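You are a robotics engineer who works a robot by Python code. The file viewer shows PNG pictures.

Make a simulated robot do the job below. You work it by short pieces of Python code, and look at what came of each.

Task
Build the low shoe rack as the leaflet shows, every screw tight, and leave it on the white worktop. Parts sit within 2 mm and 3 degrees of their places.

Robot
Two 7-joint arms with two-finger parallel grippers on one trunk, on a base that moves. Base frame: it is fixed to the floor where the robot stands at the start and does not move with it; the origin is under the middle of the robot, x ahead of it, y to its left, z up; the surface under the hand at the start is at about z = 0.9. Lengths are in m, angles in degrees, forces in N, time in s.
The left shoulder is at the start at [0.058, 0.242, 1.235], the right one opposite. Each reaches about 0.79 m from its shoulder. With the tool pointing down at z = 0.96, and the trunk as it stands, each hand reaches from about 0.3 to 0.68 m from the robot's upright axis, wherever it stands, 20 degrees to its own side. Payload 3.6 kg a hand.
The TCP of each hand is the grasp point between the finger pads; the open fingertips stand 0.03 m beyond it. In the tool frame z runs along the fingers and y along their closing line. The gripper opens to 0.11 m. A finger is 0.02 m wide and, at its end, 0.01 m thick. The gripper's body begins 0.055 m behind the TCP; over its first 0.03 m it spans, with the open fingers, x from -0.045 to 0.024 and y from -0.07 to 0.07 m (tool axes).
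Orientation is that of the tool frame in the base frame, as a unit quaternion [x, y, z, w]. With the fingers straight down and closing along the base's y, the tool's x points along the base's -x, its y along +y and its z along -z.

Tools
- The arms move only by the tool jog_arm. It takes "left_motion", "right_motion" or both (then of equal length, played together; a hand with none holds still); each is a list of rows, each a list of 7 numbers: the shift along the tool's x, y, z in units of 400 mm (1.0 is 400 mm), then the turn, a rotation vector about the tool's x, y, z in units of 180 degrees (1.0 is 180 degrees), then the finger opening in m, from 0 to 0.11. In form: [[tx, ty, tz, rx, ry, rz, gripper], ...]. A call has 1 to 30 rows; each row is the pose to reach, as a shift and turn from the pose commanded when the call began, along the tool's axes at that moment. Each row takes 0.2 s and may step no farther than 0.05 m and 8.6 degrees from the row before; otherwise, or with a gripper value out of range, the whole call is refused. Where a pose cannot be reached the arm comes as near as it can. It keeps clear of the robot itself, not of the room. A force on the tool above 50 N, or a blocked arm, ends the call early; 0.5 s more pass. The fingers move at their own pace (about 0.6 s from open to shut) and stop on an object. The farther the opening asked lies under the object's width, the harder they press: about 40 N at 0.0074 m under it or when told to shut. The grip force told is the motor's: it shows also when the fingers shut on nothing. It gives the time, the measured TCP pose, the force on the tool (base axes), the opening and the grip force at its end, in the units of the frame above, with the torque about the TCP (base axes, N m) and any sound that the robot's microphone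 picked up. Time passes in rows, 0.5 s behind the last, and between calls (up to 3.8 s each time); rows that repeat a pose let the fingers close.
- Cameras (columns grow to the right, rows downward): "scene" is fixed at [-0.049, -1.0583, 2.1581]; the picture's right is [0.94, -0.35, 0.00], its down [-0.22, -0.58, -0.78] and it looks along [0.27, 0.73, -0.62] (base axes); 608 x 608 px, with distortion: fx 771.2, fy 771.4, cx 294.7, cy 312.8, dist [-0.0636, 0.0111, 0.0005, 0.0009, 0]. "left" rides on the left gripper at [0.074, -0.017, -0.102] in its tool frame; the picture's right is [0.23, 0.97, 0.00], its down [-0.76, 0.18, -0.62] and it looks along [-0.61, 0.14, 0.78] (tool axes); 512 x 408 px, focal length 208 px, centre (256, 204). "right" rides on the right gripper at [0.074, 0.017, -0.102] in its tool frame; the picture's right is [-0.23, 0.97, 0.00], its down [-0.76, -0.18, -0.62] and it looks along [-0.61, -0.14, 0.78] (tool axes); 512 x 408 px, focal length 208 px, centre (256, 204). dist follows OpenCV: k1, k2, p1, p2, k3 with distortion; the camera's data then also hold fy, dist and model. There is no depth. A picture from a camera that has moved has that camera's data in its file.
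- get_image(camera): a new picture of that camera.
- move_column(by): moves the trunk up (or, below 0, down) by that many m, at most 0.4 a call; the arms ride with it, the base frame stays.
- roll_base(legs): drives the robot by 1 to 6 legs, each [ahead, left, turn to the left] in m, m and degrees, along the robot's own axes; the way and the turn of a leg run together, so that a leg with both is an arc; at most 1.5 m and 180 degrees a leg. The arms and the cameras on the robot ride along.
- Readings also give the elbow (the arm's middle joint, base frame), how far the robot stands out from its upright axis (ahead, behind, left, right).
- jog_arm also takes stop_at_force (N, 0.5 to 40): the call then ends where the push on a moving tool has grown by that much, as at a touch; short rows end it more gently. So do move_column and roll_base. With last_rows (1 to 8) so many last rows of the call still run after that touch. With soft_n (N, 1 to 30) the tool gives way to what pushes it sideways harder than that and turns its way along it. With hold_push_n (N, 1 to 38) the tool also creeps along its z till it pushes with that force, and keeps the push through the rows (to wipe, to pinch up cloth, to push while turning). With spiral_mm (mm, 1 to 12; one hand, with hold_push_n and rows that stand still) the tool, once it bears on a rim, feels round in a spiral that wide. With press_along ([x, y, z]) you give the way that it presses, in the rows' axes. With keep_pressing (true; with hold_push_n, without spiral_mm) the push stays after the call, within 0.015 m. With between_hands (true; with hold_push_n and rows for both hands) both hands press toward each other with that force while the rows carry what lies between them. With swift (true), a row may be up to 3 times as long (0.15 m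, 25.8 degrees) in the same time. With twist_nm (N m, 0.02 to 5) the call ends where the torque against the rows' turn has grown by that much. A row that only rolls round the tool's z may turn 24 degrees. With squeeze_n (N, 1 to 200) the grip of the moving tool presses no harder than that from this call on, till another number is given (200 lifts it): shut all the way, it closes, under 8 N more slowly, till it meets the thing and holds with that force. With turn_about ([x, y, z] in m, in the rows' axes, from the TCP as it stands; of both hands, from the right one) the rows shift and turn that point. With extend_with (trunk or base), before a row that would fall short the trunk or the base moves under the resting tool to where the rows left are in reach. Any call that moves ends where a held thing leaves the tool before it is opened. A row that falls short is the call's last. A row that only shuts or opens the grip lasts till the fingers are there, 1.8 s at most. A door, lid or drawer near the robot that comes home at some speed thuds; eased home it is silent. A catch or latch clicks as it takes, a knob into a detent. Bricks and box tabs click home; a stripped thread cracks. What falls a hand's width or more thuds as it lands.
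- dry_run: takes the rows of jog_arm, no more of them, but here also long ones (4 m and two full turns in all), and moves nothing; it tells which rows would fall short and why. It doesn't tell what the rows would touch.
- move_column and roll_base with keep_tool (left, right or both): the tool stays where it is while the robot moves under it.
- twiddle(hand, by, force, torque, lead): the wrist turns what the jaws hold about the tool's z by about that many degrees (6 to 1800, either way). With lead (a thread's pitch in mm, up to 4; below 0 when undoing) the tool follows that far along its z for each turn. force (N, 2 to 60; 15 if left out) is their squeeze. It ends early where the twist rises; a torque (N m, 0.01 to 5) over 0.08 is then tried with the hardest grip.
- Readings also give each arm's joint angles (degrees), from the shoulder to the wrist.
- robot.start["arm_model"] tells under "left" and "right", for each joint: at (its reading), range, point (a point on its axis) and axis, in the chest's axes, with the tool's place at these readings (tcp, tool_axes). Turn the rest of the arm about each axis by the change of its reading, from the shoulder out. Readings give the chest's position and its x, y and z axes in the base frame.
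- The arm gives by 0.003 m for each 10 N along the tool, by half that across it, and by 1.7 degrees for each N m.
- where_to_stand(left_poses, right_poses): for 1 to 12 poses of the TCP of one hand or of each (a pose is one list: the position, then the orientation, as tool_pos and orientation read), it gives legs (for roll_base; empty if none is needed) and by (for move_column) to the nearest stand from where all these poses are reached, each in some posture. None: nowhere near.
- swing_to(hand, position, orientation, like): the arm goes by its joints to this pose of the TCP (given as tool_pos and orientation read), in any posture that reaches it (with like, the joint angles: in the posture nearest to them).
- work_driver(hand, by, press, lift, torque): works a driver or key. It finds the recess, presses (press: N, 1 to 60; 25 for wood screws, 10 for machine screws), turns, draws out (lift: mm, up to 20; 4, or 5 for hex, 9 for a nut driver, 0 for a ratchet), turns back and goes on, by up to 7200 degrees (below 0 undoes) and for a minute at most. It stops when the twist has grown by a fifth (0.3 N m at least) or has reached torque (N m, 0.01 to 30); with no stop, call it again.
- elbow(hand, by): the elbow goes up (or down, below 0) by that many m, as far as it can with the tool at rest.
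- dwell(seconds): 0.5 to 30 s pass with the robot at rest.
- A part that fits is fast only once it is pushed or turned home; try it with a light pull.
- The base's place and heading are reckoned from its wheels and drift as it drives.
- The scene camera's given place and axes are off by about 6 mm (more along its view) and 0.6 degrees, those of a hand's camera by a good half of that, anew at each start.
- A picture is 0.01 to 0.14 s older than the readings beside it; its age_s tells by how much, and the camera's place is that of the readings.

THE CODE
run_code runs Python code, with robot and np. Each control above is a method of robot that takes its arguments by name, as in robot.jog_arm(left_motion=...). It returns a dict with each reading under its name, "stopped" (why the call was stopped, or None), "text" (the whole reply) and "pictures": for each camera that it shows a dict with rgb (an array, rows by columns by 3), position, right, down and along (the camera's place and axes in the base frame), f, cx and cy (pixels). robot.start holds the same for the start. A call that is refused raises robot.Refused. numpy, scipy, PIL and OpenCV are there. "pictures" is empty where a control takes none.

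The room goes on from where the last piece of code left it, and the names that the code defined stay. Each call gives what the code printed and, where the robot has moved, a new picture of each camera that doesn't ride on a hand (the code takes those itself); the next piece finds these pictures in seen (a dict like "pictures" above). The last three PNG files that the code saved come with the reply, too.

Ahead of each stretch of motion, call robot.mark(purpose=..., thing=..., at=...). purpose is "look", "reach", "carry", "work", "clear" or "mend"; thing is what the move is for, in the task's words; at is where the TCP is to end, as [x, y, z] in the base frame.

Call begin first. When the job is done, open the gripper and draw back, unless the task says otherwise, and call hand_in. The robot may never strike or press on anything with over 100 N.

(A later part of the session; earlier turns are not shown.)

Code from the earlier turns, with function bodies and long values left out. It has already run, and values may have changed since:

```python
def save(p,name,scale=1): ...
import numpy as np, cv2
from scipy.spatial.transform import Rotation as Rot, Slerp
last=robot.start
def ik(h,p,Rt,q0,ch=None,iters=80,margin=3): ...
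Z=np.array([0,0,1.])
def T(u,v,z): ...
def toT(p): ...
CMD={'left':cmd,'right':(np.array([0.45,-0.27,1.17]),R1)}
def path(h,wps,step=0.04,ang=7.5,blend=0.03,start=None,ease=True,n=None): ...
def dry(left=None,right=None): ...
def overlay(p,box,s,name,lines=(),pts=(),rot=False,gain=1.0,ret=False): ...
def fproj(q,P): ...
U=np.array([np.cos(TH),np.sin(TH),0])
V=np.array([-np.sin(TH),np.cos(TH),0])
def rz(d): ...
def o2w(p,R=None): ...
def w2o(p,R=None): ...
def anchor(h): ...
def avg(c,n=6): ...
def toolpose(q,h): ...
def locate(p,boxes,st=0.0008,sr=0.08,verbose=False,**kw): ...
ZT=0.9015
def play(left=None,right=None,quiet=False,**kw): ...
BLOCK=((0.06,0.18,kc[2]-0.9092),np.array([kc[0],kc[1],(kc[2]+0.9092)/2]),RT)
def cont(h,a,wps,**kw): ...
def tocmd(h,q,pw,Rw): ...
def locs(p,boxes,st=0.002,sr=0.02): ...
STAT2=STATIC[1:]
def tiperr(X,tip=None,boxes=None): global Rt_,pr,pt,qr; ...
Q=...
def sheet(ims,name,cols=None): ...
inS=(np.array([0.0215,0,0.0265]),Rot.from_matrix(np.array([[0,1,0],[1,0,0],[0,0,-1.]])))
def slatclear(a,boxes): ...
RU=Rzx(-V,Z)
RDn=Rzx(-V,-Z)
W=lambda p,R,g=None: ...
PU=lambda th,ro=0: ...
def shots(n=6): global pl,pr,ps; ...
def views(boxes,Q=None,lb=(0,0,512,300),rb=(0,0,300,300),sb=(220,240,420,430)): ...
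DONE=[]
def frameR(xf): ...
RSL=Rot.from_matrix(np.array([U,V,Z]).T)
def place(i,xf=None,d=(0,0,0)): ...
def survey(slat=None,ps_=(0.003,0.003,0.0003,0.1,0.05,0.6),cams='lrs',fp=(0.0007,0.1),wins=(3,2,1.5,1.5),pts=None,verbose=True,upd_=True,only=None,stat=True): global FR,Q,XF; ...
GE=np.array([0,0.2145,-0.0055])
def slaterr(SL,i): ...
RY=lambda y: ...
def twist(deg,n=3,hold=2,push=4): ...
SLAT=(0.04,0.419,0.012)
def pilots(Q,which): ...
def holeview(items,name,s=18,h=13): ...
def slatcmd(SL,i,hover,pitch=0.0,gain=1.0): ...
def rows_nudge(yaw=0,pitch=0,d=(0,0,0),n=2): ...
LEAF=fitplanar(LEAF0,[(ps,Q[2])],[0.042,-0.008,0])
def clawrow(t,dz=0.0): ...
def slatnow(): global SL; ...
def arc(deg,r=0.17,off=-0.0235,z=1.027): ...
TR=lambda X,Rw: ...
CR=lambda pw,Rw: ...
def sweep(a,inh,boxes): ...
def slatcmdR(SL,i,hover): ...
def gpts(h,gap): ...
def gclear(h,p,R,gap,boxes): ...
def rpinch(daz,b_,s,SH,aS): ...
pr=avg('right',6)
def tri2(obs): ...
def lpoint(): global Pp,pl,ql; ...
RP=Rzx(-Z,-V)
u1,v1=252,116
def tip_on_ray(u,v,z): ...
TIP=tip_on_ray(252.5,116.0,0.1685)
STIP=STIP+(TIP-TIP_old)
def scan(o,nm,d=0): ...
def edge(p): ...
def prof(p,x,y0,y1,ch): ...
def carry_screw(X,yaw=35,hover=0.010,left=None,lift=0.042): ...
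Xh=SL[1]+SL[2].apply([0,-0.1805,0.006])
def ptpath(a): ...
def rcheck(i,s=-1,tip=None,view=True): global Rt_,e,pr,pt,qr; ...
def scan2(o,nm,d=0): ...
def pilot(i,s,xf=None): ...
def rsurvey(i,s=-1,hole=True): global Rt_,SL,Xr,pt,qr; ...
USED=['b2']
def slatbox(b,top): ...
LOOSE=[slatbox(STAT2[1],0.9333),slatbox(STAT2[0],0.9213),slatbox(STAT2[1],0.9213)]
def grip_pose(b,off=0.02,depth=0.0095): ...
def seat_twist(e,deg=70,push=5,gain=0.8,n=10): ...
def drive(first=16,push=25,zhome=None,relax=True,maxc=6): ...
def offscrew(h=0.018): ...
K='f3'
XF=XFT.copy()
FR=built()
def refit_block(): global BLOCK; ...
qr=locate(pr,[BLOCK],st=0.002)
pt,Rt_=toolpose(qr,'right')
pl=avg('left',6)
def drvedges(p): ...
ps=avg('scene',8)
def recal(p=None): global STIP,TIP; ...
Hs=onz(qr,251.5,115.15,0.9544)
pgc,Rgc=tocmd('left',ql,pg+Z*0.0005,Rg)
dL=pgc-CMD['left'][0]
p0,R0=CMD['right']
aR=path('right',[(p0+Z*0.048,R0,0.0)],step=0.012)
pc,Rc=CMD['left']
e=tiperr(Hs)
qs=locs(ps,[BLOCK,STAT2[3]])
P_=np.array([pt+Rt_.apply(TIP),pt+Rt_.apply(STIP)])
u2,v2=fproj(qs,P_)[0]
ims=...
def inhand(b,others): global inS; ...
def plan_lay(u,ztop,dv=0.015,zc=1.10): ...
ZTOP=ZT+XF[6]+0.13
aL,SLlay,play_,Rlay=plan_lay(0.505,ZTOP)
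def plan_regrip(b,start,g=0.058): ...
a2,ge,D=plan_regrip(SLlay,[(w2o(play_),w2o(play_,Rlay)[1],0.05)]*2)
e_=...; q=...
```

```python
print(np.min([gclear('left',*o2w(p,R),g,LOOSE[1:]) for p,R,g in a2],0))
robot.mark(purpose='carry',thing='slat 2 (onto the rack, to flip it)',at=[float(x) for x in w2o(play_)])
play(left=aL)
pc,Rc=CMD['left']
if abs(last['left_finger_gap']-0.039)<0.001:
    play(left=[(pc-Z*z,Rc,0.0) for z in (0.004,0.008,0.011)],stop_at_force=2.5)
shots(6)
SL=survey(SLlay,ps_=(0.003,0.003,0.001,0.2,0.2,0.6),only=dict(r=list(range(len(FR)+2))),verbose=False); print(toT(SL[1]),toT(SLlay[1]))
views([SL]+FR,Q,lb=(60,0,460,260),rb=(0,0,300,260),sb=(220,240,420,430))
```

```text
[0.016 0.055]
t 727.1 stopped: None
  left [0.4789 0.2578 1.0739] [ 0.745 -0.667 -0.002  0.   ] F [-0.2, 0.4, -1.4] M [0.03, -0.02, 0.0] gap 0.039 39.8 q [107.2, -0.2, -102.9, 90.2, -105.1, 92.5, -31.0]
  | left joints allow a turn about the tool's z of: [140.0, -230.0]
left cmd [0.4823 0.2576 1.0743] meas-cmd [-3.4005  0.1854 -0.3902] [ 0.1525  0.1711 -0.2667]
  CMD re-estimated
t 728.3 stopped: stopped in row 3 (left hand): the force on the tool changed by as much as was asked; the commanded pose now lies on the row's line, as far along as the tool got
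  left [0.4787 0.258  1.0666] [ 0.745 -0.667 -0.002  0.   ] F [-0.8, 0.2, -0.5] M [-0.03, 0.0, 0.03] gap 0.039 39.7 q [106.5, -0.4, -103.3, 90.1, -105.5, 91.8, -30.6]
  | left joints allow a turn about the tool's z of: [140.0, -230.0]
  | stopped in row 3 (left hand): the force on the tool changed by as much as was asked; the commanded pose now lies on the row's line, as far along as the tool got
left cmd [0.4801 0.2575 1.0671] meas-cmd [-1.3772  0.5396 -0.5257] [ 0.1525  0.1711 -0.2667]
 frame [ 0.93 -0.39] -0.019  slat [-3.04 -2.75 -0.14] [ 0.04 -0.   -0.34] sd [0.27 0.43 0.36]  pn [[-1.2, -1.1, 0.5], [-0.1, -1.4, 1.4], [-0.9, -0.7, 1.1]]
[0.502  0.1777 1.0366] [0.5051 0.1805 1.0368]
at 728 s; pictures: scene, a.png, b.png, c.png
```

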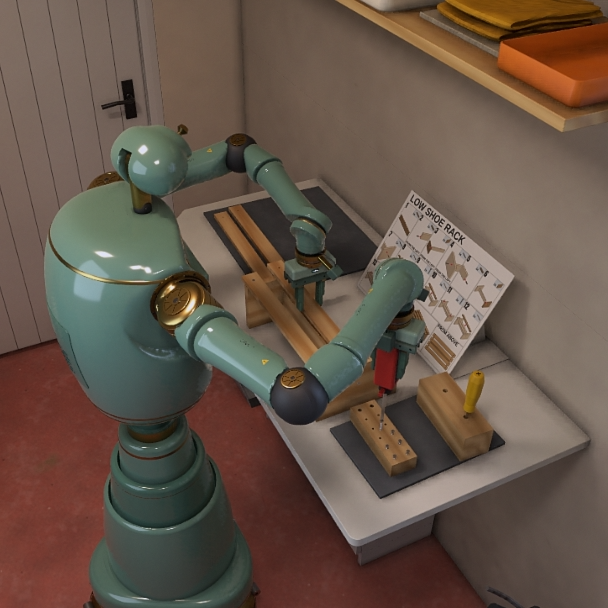

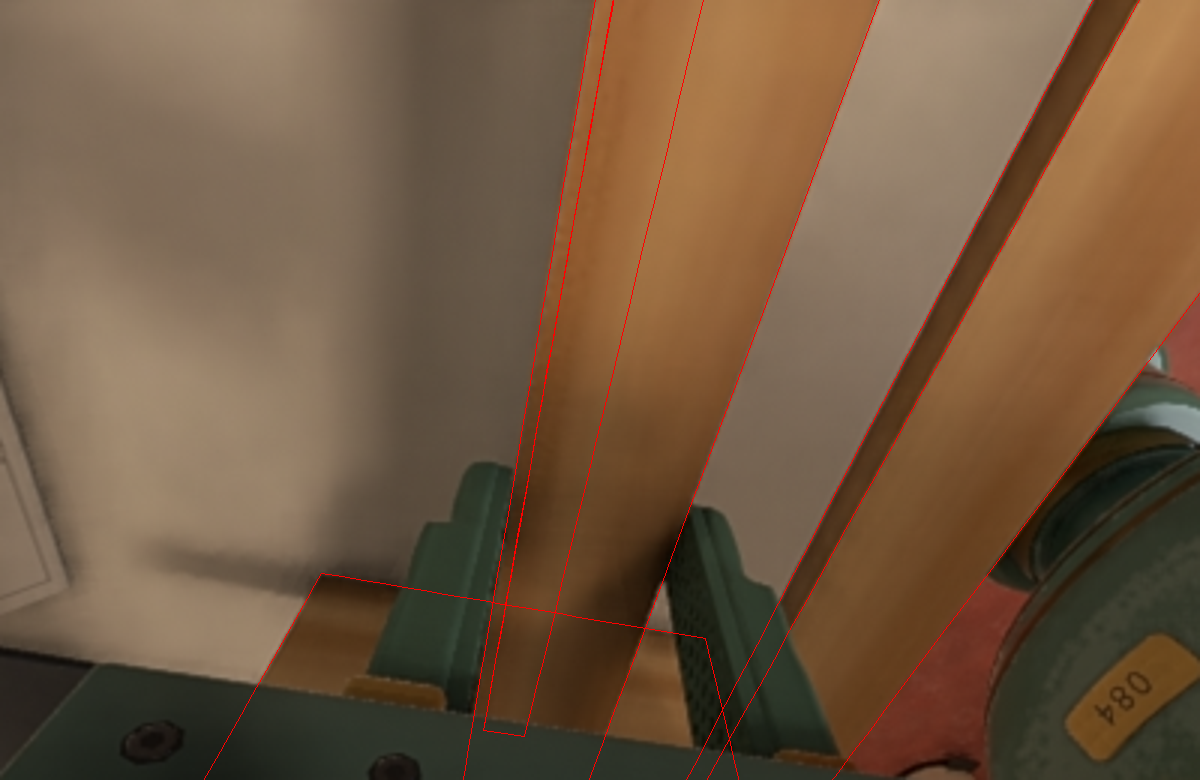

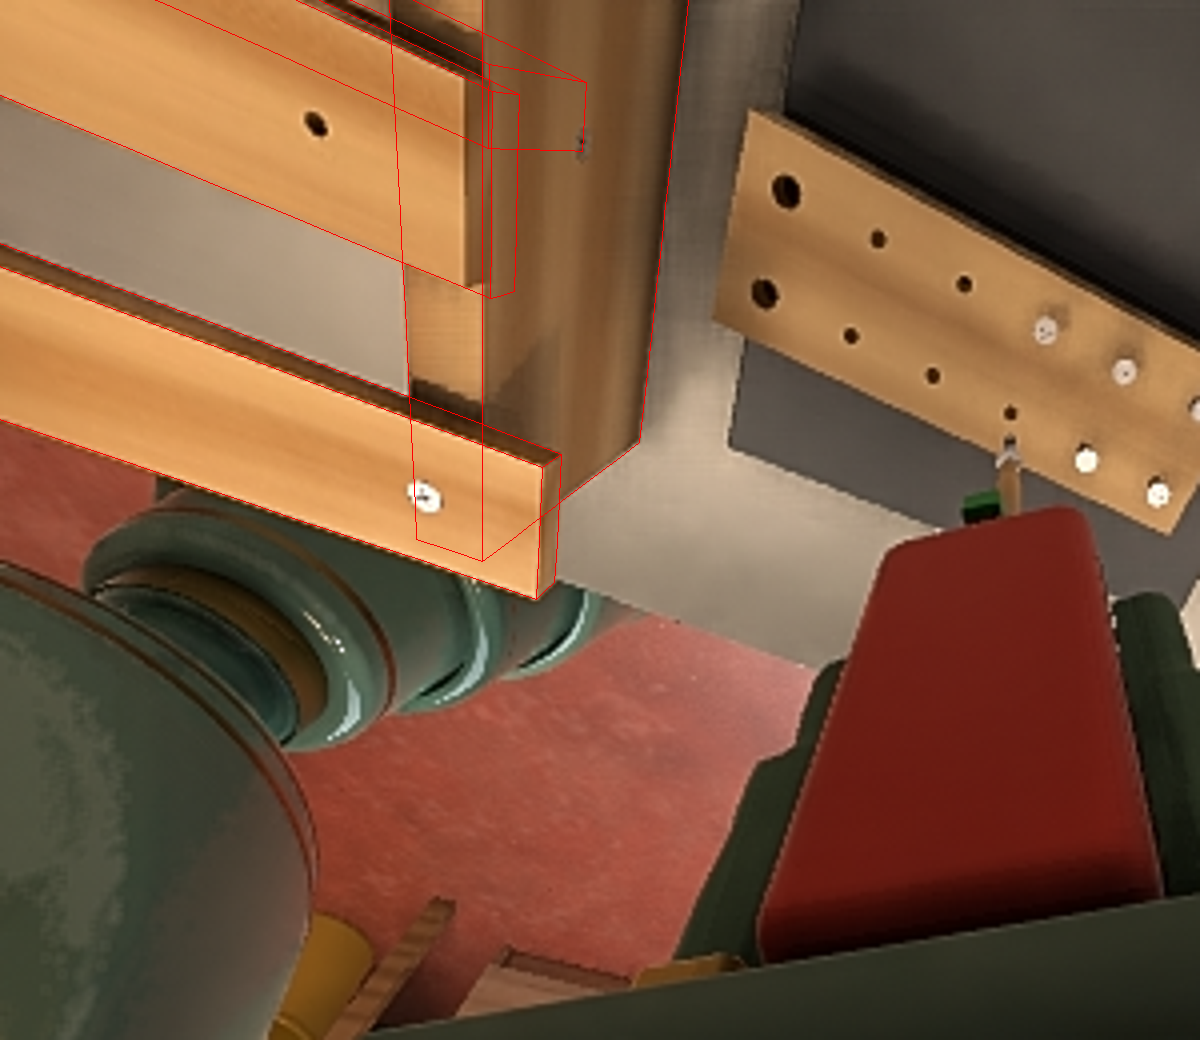

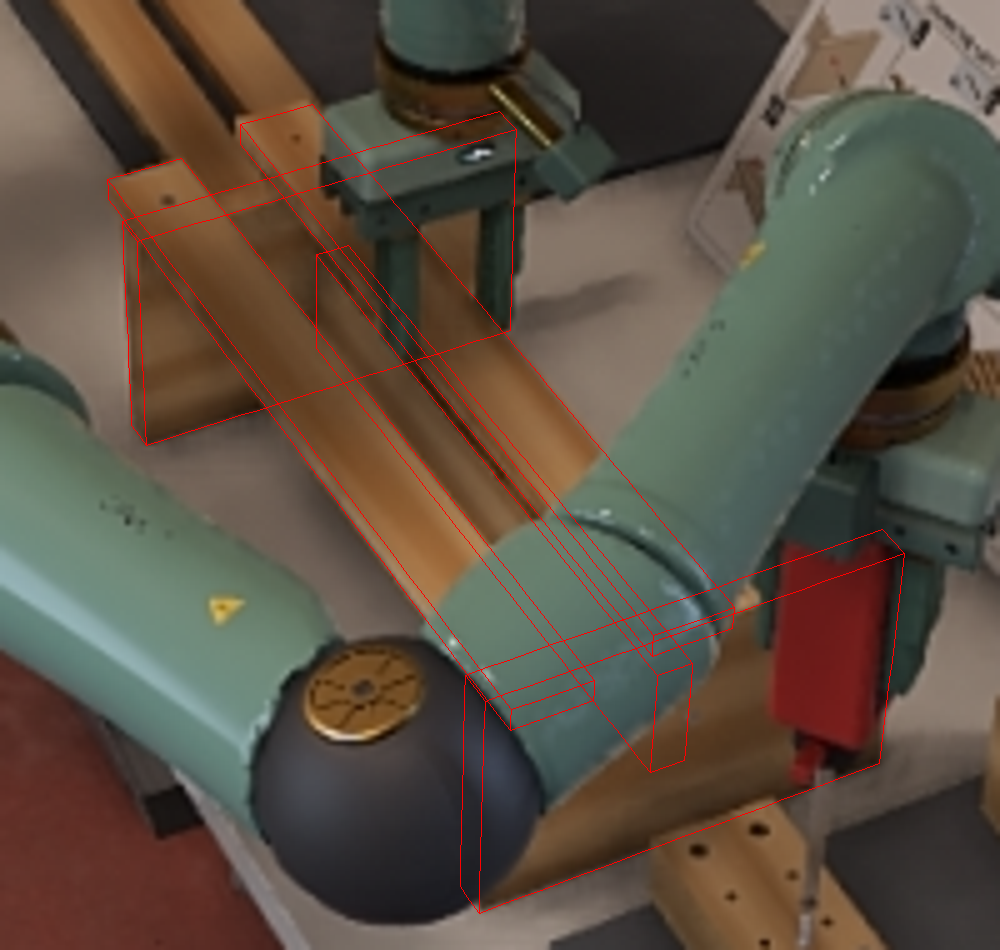

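```python
SL=survey((SLAT,SL[1]+V*0.0052,SL[2]),ps_=(0.002,0.001,0.0005,0.1,0.2,0.4),only=dict(r=list(range(len(FR)+2))),verbose=False,wins=(2,1.5,1.5)); print(toT(SL[1]))
anchor('left'); pc,Rc=CMD['left']
a2,ge,D=plan_regrip((SLAT,SL[1],Rot.from_rotvec([0,0,SL[2].as_rotvec()[2]])),[(pc,Rc,0.052)]*2)
print(np.min([gclear('left',*o2w(p,R),g,FR+[SL]+LOOSE[1:]) for p,R,g in a2[2:]],0))
dry(left=a2)
robot.mark(purpose='reach',thing='left end of slat 2 (to flip it)',at=[float(x) for x in w2o(ge)])
play(left=a2)
shots(6)
SL=survey(SL,ps_=(0.002,0.001,0.0005,0.1,0.2,0.4),only=dict(r=list(range(len(FR)+2))),verbose=False,wins=(3,2,1.5)); print(toT(SL[1]))
ptL,RtL=toolpose(Q[0],'left'); print('tool in slat',SL[2].inv().apply(ptL-SL[1]),np.degrees((RtL*(SL[2]*RSL.inv()*RDn).inv()).as_rotvec()))
views([SL]+FR,Q,lb=(60,0,460,260),rb=(0,0,300,260),sb=None)
```

```text
frame [ 0.12 -0.09] -0.01  slat [ 0.17  0.2  -0.03] [-0.02 -0.   -0.02] sd [0.24 0.28 0.28]  pn [[-1.1, -1.2, 0.4], [-0.1, -1.5, 1.3], [-0.8, -0.7, 1.0]]
[0.5022 0.1831 1.0366]
[0.064 0.045 0.19  0.021 0.012 0.016 0.055]
every row is in reach
t 734.8 stopped: None
  left [0.4543 0.4927 1.0293] [ 0.471  0.527 -0.472  0.527] F [0.1, -0.5, 0.0] M [0.0, 0.0, -0.01] gap 0.058 0.1 q [52.7, 60.9, -77.6, 97.2, -25.6, 65.3, 45.3]
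  | left joints allow a turn about the tool's z of: [240.0, -160.0]
left cmd [0.4538 0.4927 1.0311] meas-cmd [ 0.4775  0.0181 -1.7877] [-0.0603  0.0541  0.1264]
 frame [-0.01  0.05] 0.048  slat [-0.08  0.06 -0.  ] [0.01 0.   0.03] sd [0.23 0.29 0.29]  pn [[-0.4, -1.5, 0.7], [0.0, -1.6, 1.4], [-1.1, -1.2, 1.5]]
[0.5021 0.1832 1.0366]
tool in slat [ 0.0016  0.2525 -0.0066] [-0.2103  0.0775 -0.0839]
at 735 s; pictures: scene, a.png, b.png
```

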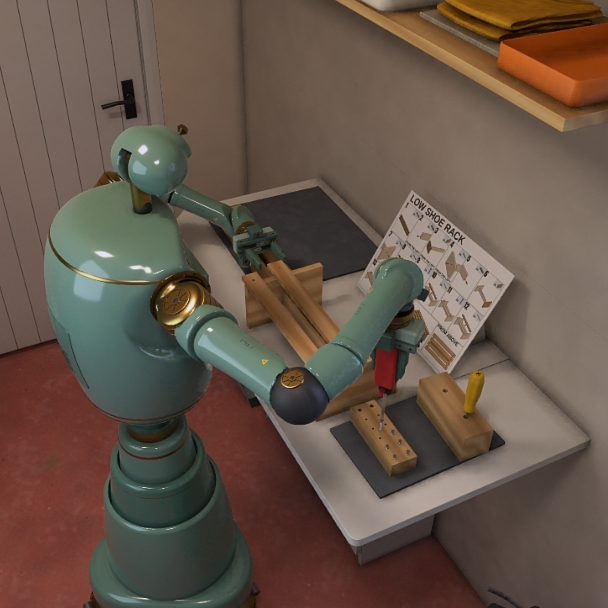

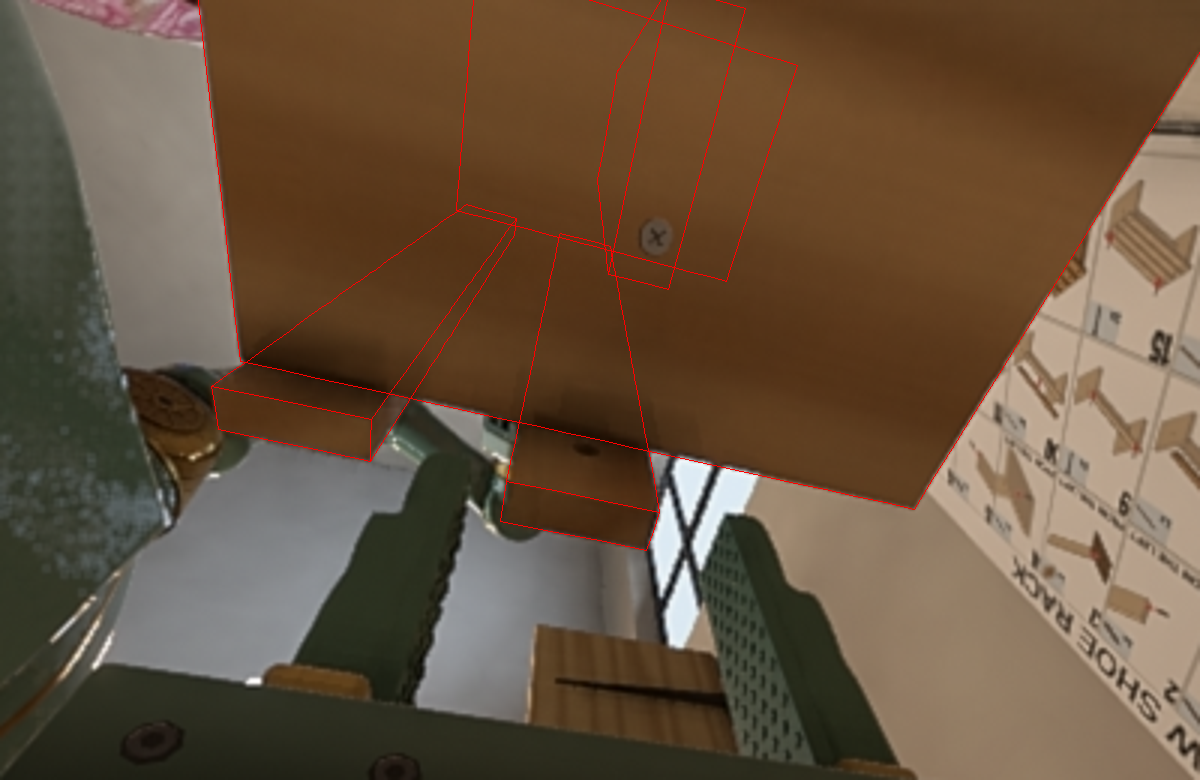

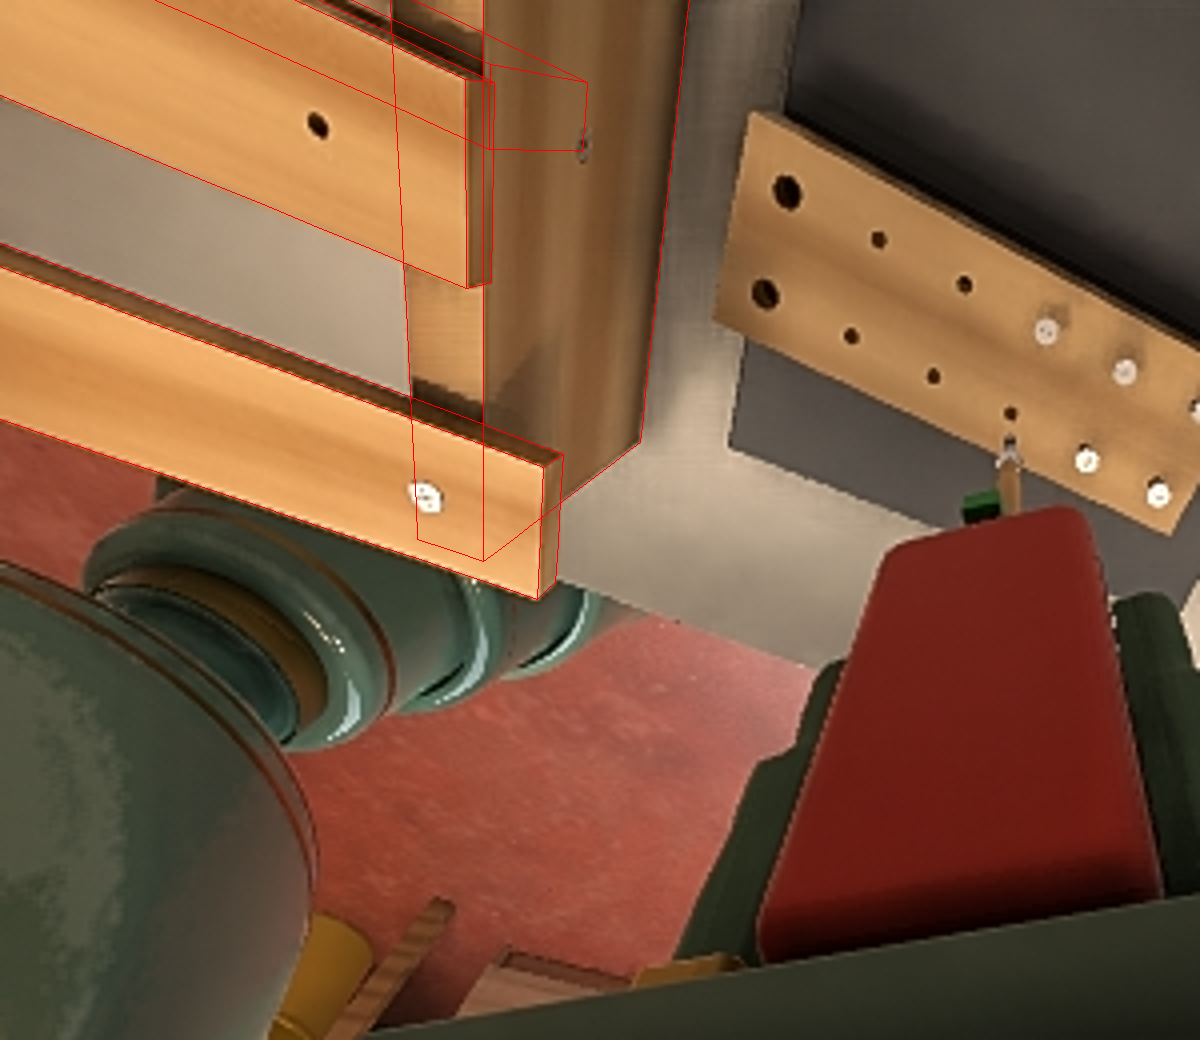

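```python
def plan_flip(i,hover=0.012,lift=0.045):
    D=Rot.from_rotvec([0,0,SL[2].as_rotvec()[2]]); b=(SLAT,SL[1],D); D=D*RSL.inv(); ge=SL[1]+b[2].apply(GE)
    pgc,Rgc=tocmd('left',Q[0],ge,D*RDn)
    a=path('left',[(pgc,Rgc,0.047)],step=0.016); a+=[(pgc,Rgc,0.0)]*3
    t=place(i); Dt=t[2]*RSL.inv(); pe=t[1]+t[2].apply([0,0.2145,0.0055+hover]); top=ge+Z*lift
    mid=(top+pe*[1,1,0]+Z*top[2])/2+Z*0.003
    b_=cont('left',[a[-1]],[W(top,D*RDn*rz(8),0.0),W(top+Z*0.004,D*RDn*rz(90),0.0),W(mid+Z*0.004,Dt*RDn*rz(165),0.0),W(pe+Z*0.015,Dt*RU,0.0),W(pe,Dt*RU,0.0)],step=0.016,ang=8.2,blend=0.006)[1:]
    inE=((D*RDn).inv().apply(SL[1]-ge),(D*RDn).inv()*b[2])
    print(' flip clearance',sweep(b_[3:],inE,FR+[LEAF]),np.min([gclear('left',*o2w(p,R),0.04,FR+LOOSE) for p,R,g in b_],0),len(b_))
    return a,b_,(SLAT,t[1]+Z*hover,t[2])
LOOSE=LOOSE[1:]
a1,a2,SLh=plan_flip(1)
q=np.array(last['left_joint angles'])
for p,R,g in a1+a2: q,e_=ik('left',p,R,q); assert e_<1e-3
print(q.round()); dry(left=a1+a2)
robot.mark(purpose='reach',thing='left end of slat 2',at=[float(x) for x in a1[-1][0]])
play(left=a1)
if abs(last['left_finger_gap']-0.039)<0.001:
    robot.mark(purpose='carry',thing='slat 2 (flip it and bring it to its place)',at=[float(x) for x in a2[-1][0]])
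    play(left=a2)
    shots(8)
    SL=survey(SLh,ps_=(0.003,0.002,0.003,0.8,0.5,0.8),only=dict(r=list(range(len(FR)+2))),verbose=False,wins=(6,4,3,2,1.5)); slaterr(SL,1)
    views([SL]+FR,Q,lb=(60,0,460,260),rb=(0,0,300,260),sb=None)
```

```text
flip clearance (array([0.053, 0.012, 0.012, 0.016, 0.266]), np.float64(0.46)) [0.053 0.013 0.356 0.003 0.026 0.059] 26
[  27.   51.  -42.  109.  -54.   58. -105.]
every row is in reach
t 736.8 stopped: None
  left [0.4565 0.4563 1.0308] [ 0.474  0.527 -0.471  0.525] F [0.5, -0.3, 0.2] M [-0.03, -0.03, -0.01] gap 0.0394 39.9 q [52.9, 57.9, -77.9, 100.7, -24.9, 57.3, 49.2]
  | left joints allow a turn about the tool's z of: [240.0, -160.0]
left cmd [0.4564 0.4548 1.0319] meas-cmd [ 0.1358  1.542  -1.1213] [ 0.1018  0.0357 -0.1863]
t 742.4 stopped: None
  left [0.4373 0.4334 1.054 ] [ 0.528 -0.47   0.526  0.473] F [-0.5, -0.3, -2.2] M [0.22, 0.02, -0.03] gap 0.0394 39.6 q [25.8, 50.3, -40.7, 109.3, -55.2, 59.0, -105.0]
  | left joints allow a turn about the tool's z of: [70.0, -340.0]
left cmd [0.4378 0.4324 1.0543] meas-cmd [-0.5367  1.02   -0.2624] [-0.0737  0.2827 -0.2477]
 frame [-0.42 -0.03] -0.011  slat [-1.88  2.11  0.43] [ 0.5   0.14 -0.82] sd [0.26 0.27 0.19]  pn [[-1.1, -1.7, 0.5], [-0.2, -1.7, 1.4], [-1.2, -1.1, 1.5]]
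 left hole [ 1.09  2.11 13.99]  right hole [-4.02  2.16 10.88]  rot [ 0.5   0.15 -0.81]
at 742 s; pictures: scene, a.png, b.png
```

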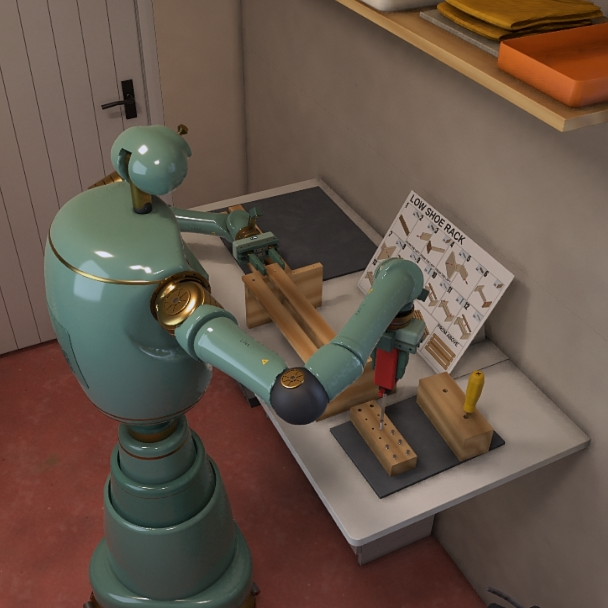

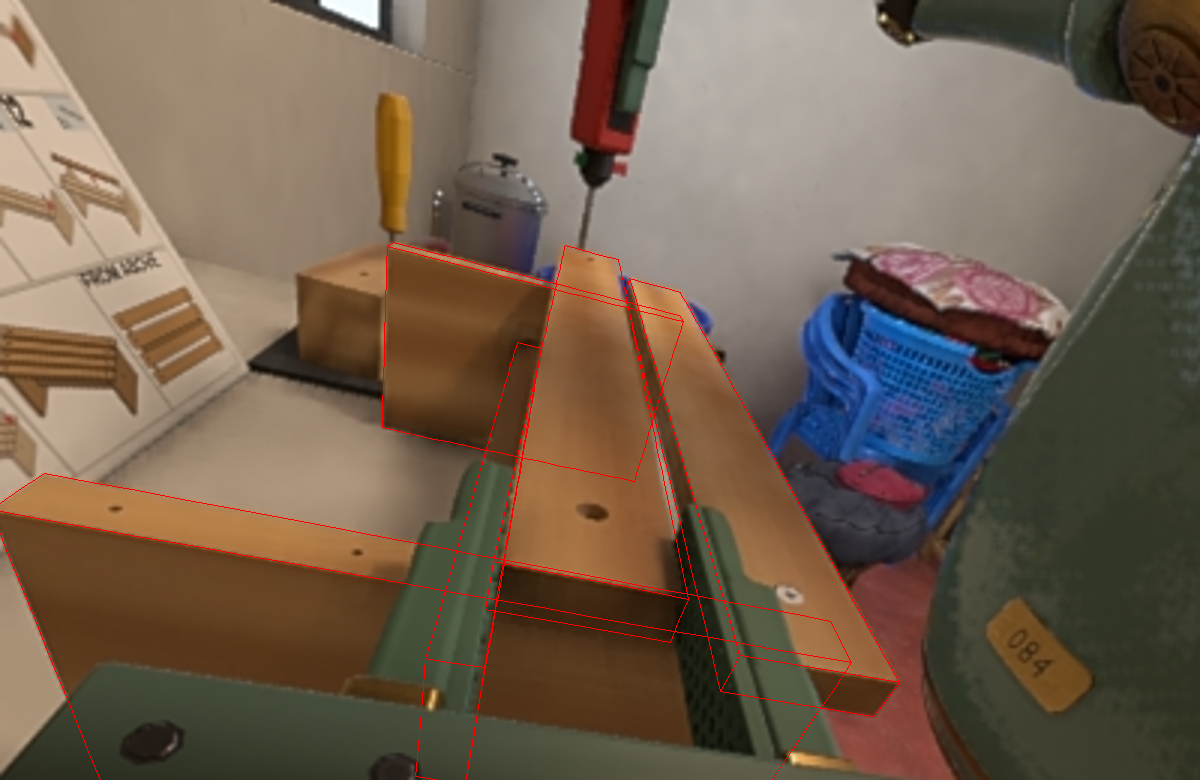

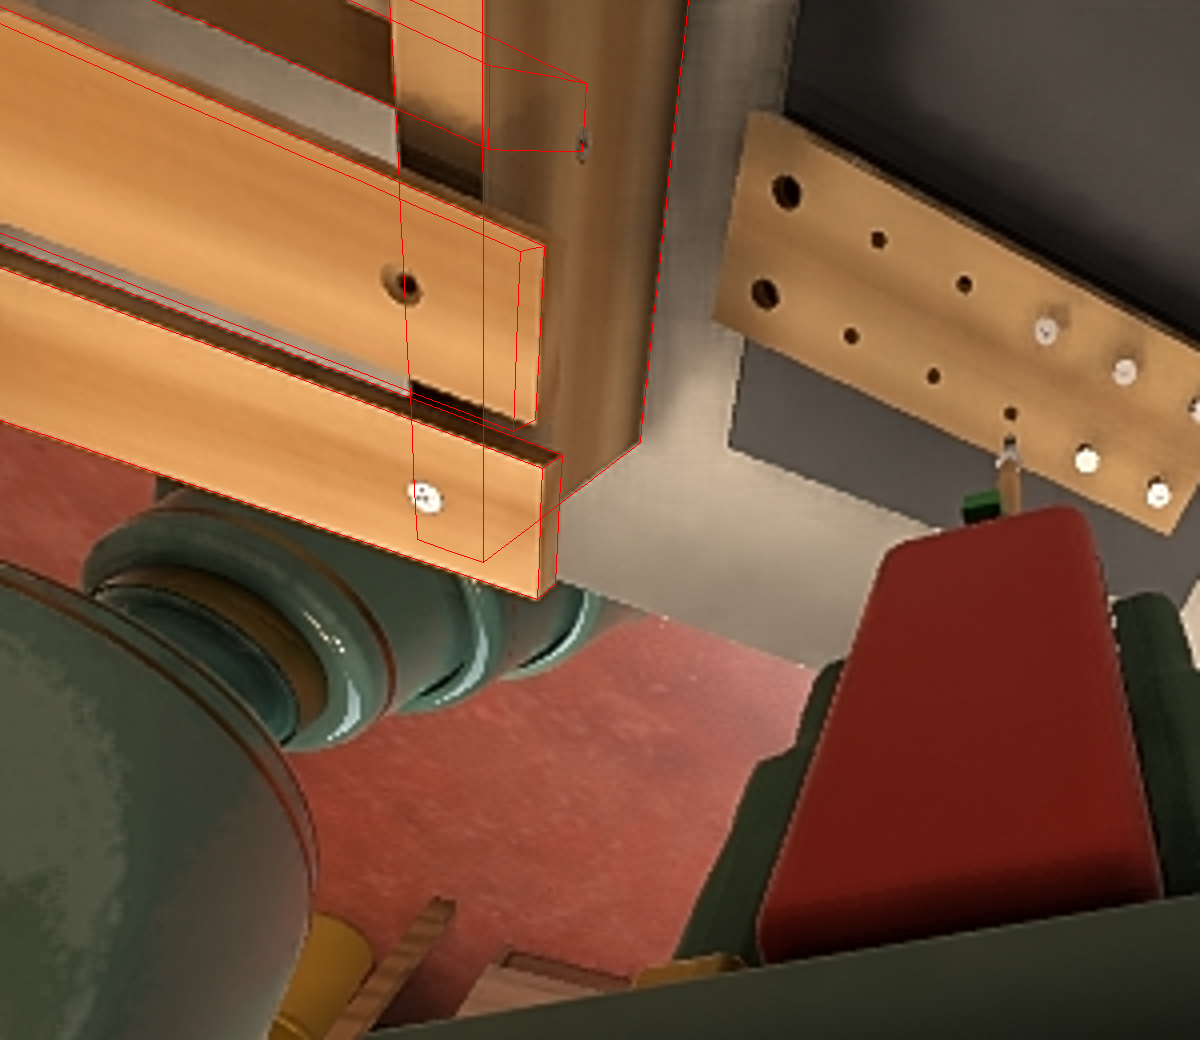

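```python
I=1
def carry2(X,yaw=35,hover=0.014):
    p0,R0=CMD['right']; Rw=RY(yaw); pw=o2w(p0); tgt=X+Z*hover-Rw.apply(STIP); top=tgt+Z*0.014; d=(tgt-pw)*[1,1,0]; n=d/np.linalg.norm(d)
    mid=pw*[1,1,0]+Z*(top[2]-0.012)+n*0.03
    return path('right',[(w2o(mid),None,0.0),W(top-0.02*n,Rw,0.0),W(tgt,Rw,0.0)],step=0.03,blend=0.012)
aR=carry2(pilot(I,-1)+Z*0.012)
SLh=place(I); print(min(o[1] for o in ptpath(aR)),len(aR))
pL,RL_=slatcmd(SL,I,0.003); aL=path('left',[(pL,RL_,0.0)],step=0.004,ang=0.3)
robot.mark(purpose='carry',thing='slat 2 into its place (driver: screw to its right hole)',at=[float(x) for x in pL])
play(left=aL,right=aR)
def check2(i,s=-1,z0=0.0,sz=0.002,wins=(4,3,2,1.5),base=None):
    global SL,Xh,e,pt,Rt_,qr
    shots(8); b=base or SL
    SL=survey((SLAT,b[1]*[1,1,0]+Z*(place(i)[1][2]+z0),Rot.from_rotvec([0,0,b[2].as_rotvec()[2]])),ps_=(0.002,0.001,sz,0.4 if sz>0.001 else 0.1,0.3,0.5),only=dict(r=list(range(len(FR)+2))),verbose=False,wins=wins); out=slaterr(SL,i)
    qr=Q[1]; pt,Rt_=toolpose(qr,'right'); Xh=SL[1]+SL[2].apply([0,s*0.1805,0.006]); P=pt+Rt_.apply(STIP); Pt=pt+Rt_.apply(TIP); Xp=pilot(i,s)
    print(' point-hole',np.round(toT(P-Xh)*1000,2),' bit-hole',np.round(toT(Pt-Xh)*1000,2),' bit-pilot',np.round(toT(Pt-Xp)*1000,2)[:2],'lean',np.round(toT(Rt_.apply([0,0,1]))[:2]*57.3,2))
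    pilots(Q,[('l',j,1) for j in range(i+1,4)]+[('r',j,-1) for j in range(i+1,4) if s<0])
    X2=SL[1]+SL[2].apply([0,0.1805,0.006])
    holeview([(qr,Xh,[P,Pt]),(Q[0],Xh,[P,Pt]),(Q[0],X2,[pilot(i,1)+Z*(X2[2]-pilot(i,1)[2])])],'a.png',s=16,h=16); e=P-Xh; return out
out=check2(I,z0=0.003,base=place(I))
```

```text
0.003 9
t 744.7 stopped: None
  left [0.4345 0.4312 1.0424] [ 0.527 -0.466  0.534  0.468] F [0.1, -0.3, -0.7] M [0.21, 0.03, 0.0] gap 0.0394 40.3 q [24.0, 49.4, -40.5, 108.6, -55.1, 58.5, -107.3]
  right [0.4838 0.0398 1.2556] [ 0.934  0.357 -0.002 -0.002] F [-0.1, 0.5, -3.6] M [-0.01, 0.01, 0.04] gap 0.0418 40.3 q [124.1, 60.9, -89.1, 114.4, -117.1, 137.2, -28.8]
  | left joints allow a turn about the tool's z of: [70.0, -350.0]
  | right joints allow a turn about the tool's z of: [210.0, -150.0]
left cmd [0.4366 0.4301 1.043 ] meas-cmd [-2.1431  1.0617 -0.5962] [-0.0175 -0.1131 -0.1308]
right cmd [0.4837 0.0404 1.2533] meas-cmd [ 0.1084 -0.6495  2.3426] [ 0.1322  0.296  -0.0275]
 frame [0.33 0.45] -0.001  slat [ 1.46 -3.57 -1.53] [-0.28  0.    0.55] sd [0.26 0.31 0.19]  pn [[-1.0, -1.8, 0.7], [0.2, -0.6, 1.7], [-1.2, -0.8, 1.5]]
 left hole [-0.59 -4.03  0.58]  right hole [ 2.88 -4.01  2.36]  rot [-0.28  0.    0.55]
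 point-hole [-3.72  2.39 15.95]  bit-hole [-3.15  2.32 42.94]  bit-pilot [-0.29 -1.67] lean [-0.29  0.15]
  pilot l 2 1 [176.98 173.06] off [-0.15 -0.1   0.  ]
  pilot l 3 1 [ 93.08 157.04] off [-0.07 -0.17  0.  ]
  pilot r 2 -1 [267.48  59.99] off [-0.15  0.07  0.  ]
  pilot r 3 -1 [287.39   5.18] off [0.09 0.04 0.  ]
at 745 s; pictures: scene, a.png
```

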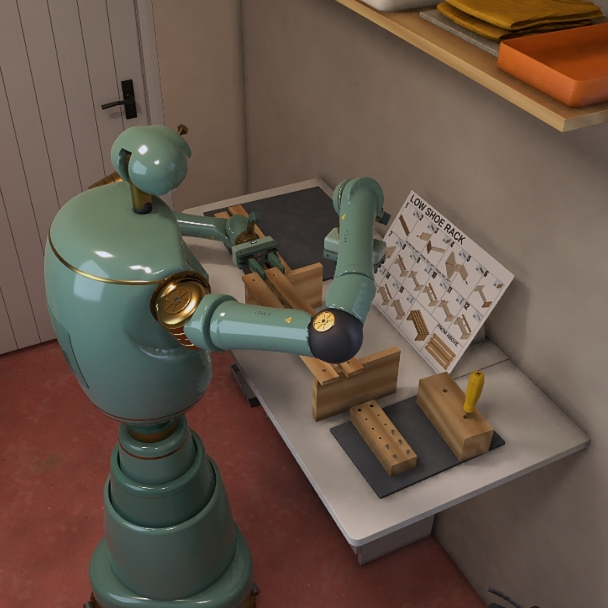

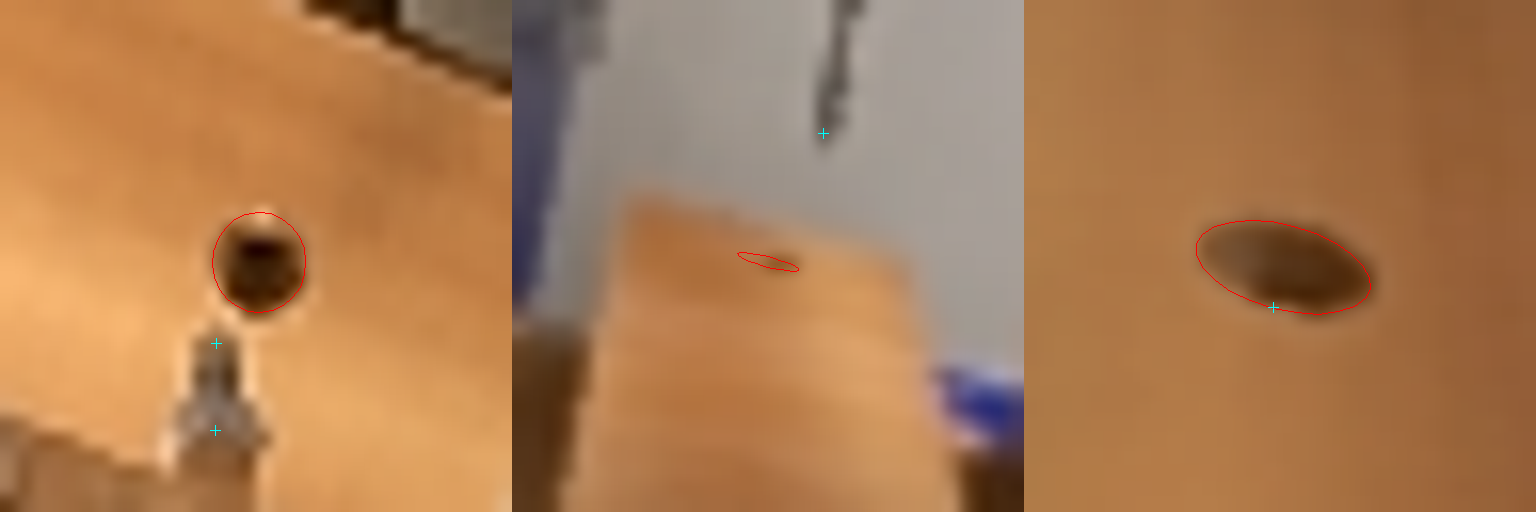

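```python
aL=rows_nudge(yaw=-0.53,pitch=0.12,d=(0.6,4.0,0.4),n=3)
p0,R0=CMD['right']; dR=T(0.0006,0.0016,-0.012); aR=[(p0+dR*t,R0,0.0) for t in (0.4,0.8,1)]
play(left=aL,right=aR)
out=check2(I,z0=0.001,base=place(I),wins=(3,2,1.5))
```

```text
t 745.6 stopped: None
  left [0.4353 0.4357 1.0427] [ 0.526 -0.47   0.531  0.47 ] F [0.0, 0.2, -0.7] M [0.18, 0.05, 0.0] gap 0.0394 40.2 q [24.5, 49.8, -40.6, 108.1, -55.2, 59.6, -107.5]
  right [0.484  0.0413 1.242 ] [ 0.935  0.356 -0.001 -0.002] F [0.5, -0.1, -3.2] M [0.01, -0.03, -0.02] gap 0.0418 39.9 q [121.7, 61.4, -88.7, 115.8, -117.0, 134.8, -26.7]
  | left joints allow a turn about the tool's z of: [70.0, -350.0]
  | right joints allow a turn about the tool's z of: [210.0, -150.0]
left cmd [0.4371 0.4342 1.0435] meas-cmd [-1.7778  1.4831 -0.7674] [ 0.0929 -0.1149 -0.1796]
right cmd [0.4841 0.0421 1.2413] meas-cmd [-0.0979 -0.8093  0.7426] [ 0.173   0.1888 -0.1754]
 frame [-0.03 -0.19] 0.009  slat [-0.21 -0.97 -0.64] [0.09 0.04 0.02] sd [0.25 0.28 0.18]  pn [[-0.4, -0.6, 0.7], [0.3, -0.4, 2.3], [-1.1, -0.8, 1.3]]
 left hole [-0.19 -0.77  0.65]  right hole [-0.14 -0.77  0.08]  rot [0.09 0.04 0.01]
 point-hole [0.71 1.06 3.72]  bit-hole [ 1.24  0.97 30.72]  bit-pilot [1.1  0.19] lean [-0.2   0.19]
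  pilot l 2 1 [178.84 171.14] off [-0.11 -0.26  0.  ]
  pilot l 3 1 [ 96.12 155.83] off [-0.32  0.07  0.  ]
  pilot r 2 -1 [268.94  62.91] off [-0.08 -0.02  0.  ]
  pilot r 3 -1 [289.93   6.34] off [ 0.03 -0.17  0.  ]
at 746 s; pictures: scene, a.png
```

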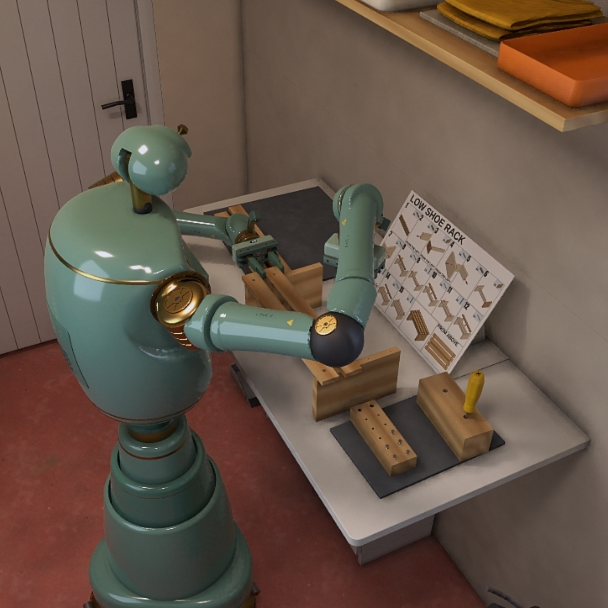

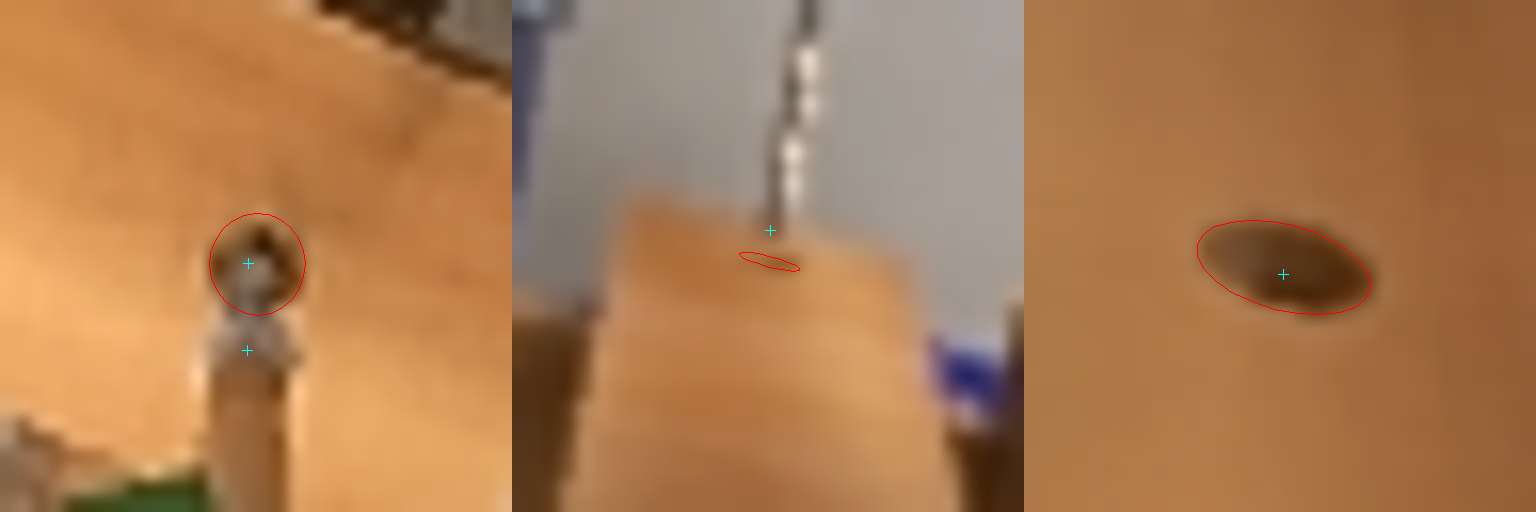

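```python
aL=rows_nudge(yaw=0,pitch=0.3,d=(0.15,0.75,-2.0),n=3)
p0,R0=CMD['right']; dR=T(-0.0007,-0.0002,-0.004); aR=[(p0+dR*t,R0,0.0) for t in (0.4,0.8,1)]
robot.mark(purpose='carry',thing='slat 2 down on the sides',at=[float(x) for x in aL[-1][0]])
play(left=aL,right=aR)
out=check2(I,z0=0.0,sz=0.0007,base=place(I),wins=(3,2,1.5))
```

```text
t 746.4 stopped: None
  left [0.436  0.4348 1.0418] [ 0.526 -0.468  0.532  0.471] F [-1.7, -0.7, 4.4] M [0.05, 0.05, -0.04] gap 0.0394 39.9 q [24.5, 49.5, -40.5, 107.5, -55.1, 60.2, -108.1]
  right [0.484  0.0405 1.238 ] [ 0.934  0.357 -0.001 -0.002] F [-0.2, 1.2, -3.4] M [0.0, -0.01, 0.01] gap 0.0418 39.4 q [121.3, 61.7, -88.6, 116.2, -117.0, 134.4, -26.3]
  | left joints allow a turn about the tool's z of: [70.0, -350.0]
  | right joints allow a turn about the tool's z of: [210.0, -150.0]
left cmd [0.4371 0.435  1.0416] meas-cmd [-1.138  -0.1789  0.1546] [-0.4408 -0.0493 -0.0659]
right cmd [0.4834 0.0418 1.2373] meas-cmd [ 0.5735 -1.3278  0.7426] [ 0.1731  0.1889 -0.0275]
 frame [ 0.12 -0.16] -0.034  slat [ 0.23 -0.53  0.38] [-0.11  0.03 -0.13] sd [0.26 0.28 0.18]  pn [[-1.8, -1.2, -0.4], [0.2, -0.8, 1.2], [-1.1, -0.9, 1.2]]
 left hole [ 0.41 -0.39  0.03]  right hole [-0.18 -0.39  0.74]  rot [-0.11  0.03 -0.09]
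 point-hole [-0.35  0.31  1.12]  bit-hole [ 0.18  0.17 28.11]  bit-pilot [ 0.01 -0.2 ] lean [-0.2   0.29]
  pilot l 2 1 [179.84 170.58] off [-0.22  0.02  0.  ]
  pilot l 3 1 [ 96.74 154.93] off [-0.12 -0.01  0.  ]
  pilot r 2 -1 [269.13  61.91] off [-0.02  0.06  0.  ]
  pilot r 3 -1 [290.4    4.43] off [ 0.25 -0.01  0.  ]
at 746 s; pictures: scene, a.png
```

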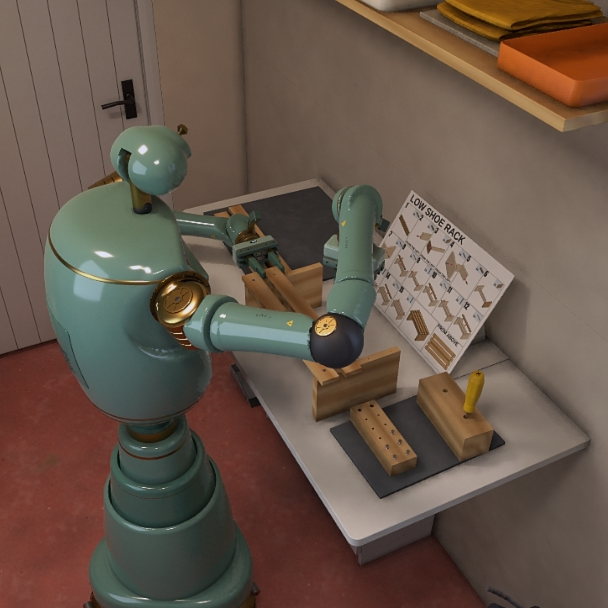

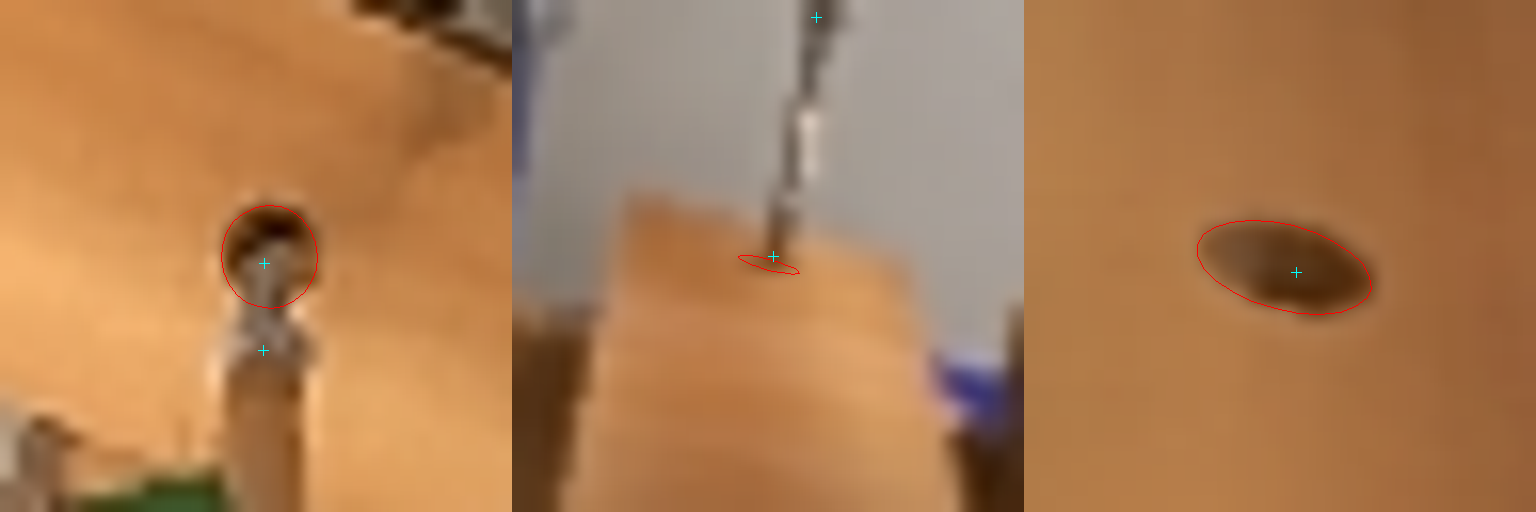

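```python
def insert(i,s,d=(0,0),n=7):
    global e
    p0,R0=CMD['right']; dd=T(d[0],d[1],0)*0.001
    robot.mark(purpose='carry',thing='30 mm screw into slat %d'%(i+1),at=[float(x) for x in p0-Z*0.015])
    r=play(right=[(p0+dd-Z*z,R0,0.0) for z in (0.003,0.006,0.009)],stop_at_force=3,quiet=True); print(r['stopped'],r['right_wrist_force'])
    p0,R0=CMD['right']
    play(right=[(p0,R0,0.0)]*n,hold_push_n=5.5)
    return bitpos(i,s)
def bitpos(i,s):
    global pr,qr,pt,Rt_
    pr=avg('right',6); qr=locate(pr,FR+([SL] if len(DONE)<=i else []),st=0.002); pt,Rt_=toolpose(qr,'right'); Pt=pt+Rt_.apply(TIP); X=pilot(i,s)+Z*0.012
    print(' bit over slat top, from pilot',np.round(toT(Pt-X)*1000,2),'lean',np.round(toT(Rt_.apply([0,0,1]))[:2]*57.3,2)); holeview([(qr,X,[Pt])],'a.png',s=22,h=16); return Pt-X
e=insert(I,-1)
```

```text
None [-0.1, -0.2, -2.4]
  CMD re-estimated
t 749.0 stopped: None
  right [0.4829 0.0414 1.2242] [ 0.934  0.358  0.001 -0.002] F [1.5, 0.5, 3.3] M [0.01, -0.11, 0.05] gap 0.0418 40.0 q [118.9, 62.6, -88.2, 118.0, -117.1, 131.9, -24.4]
  | right joints allow a turn about the tool's z of: [210.0, -150.0]
right cmd [0.4828 0.0413 1.2236] meas-cmd [0.0862 0.0544 0.6065] [ 0.2549 -0.0251  0.0795]
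  pose fix [ 0.3669 -0.7497  0.6406] [-0.052  -0.0411  0.1464]
 bit over slat top, from pilot [ 0.04  0.13 12.18] lean [-0.03  0.26]
at 749 s; pictures: scene, a.png
```

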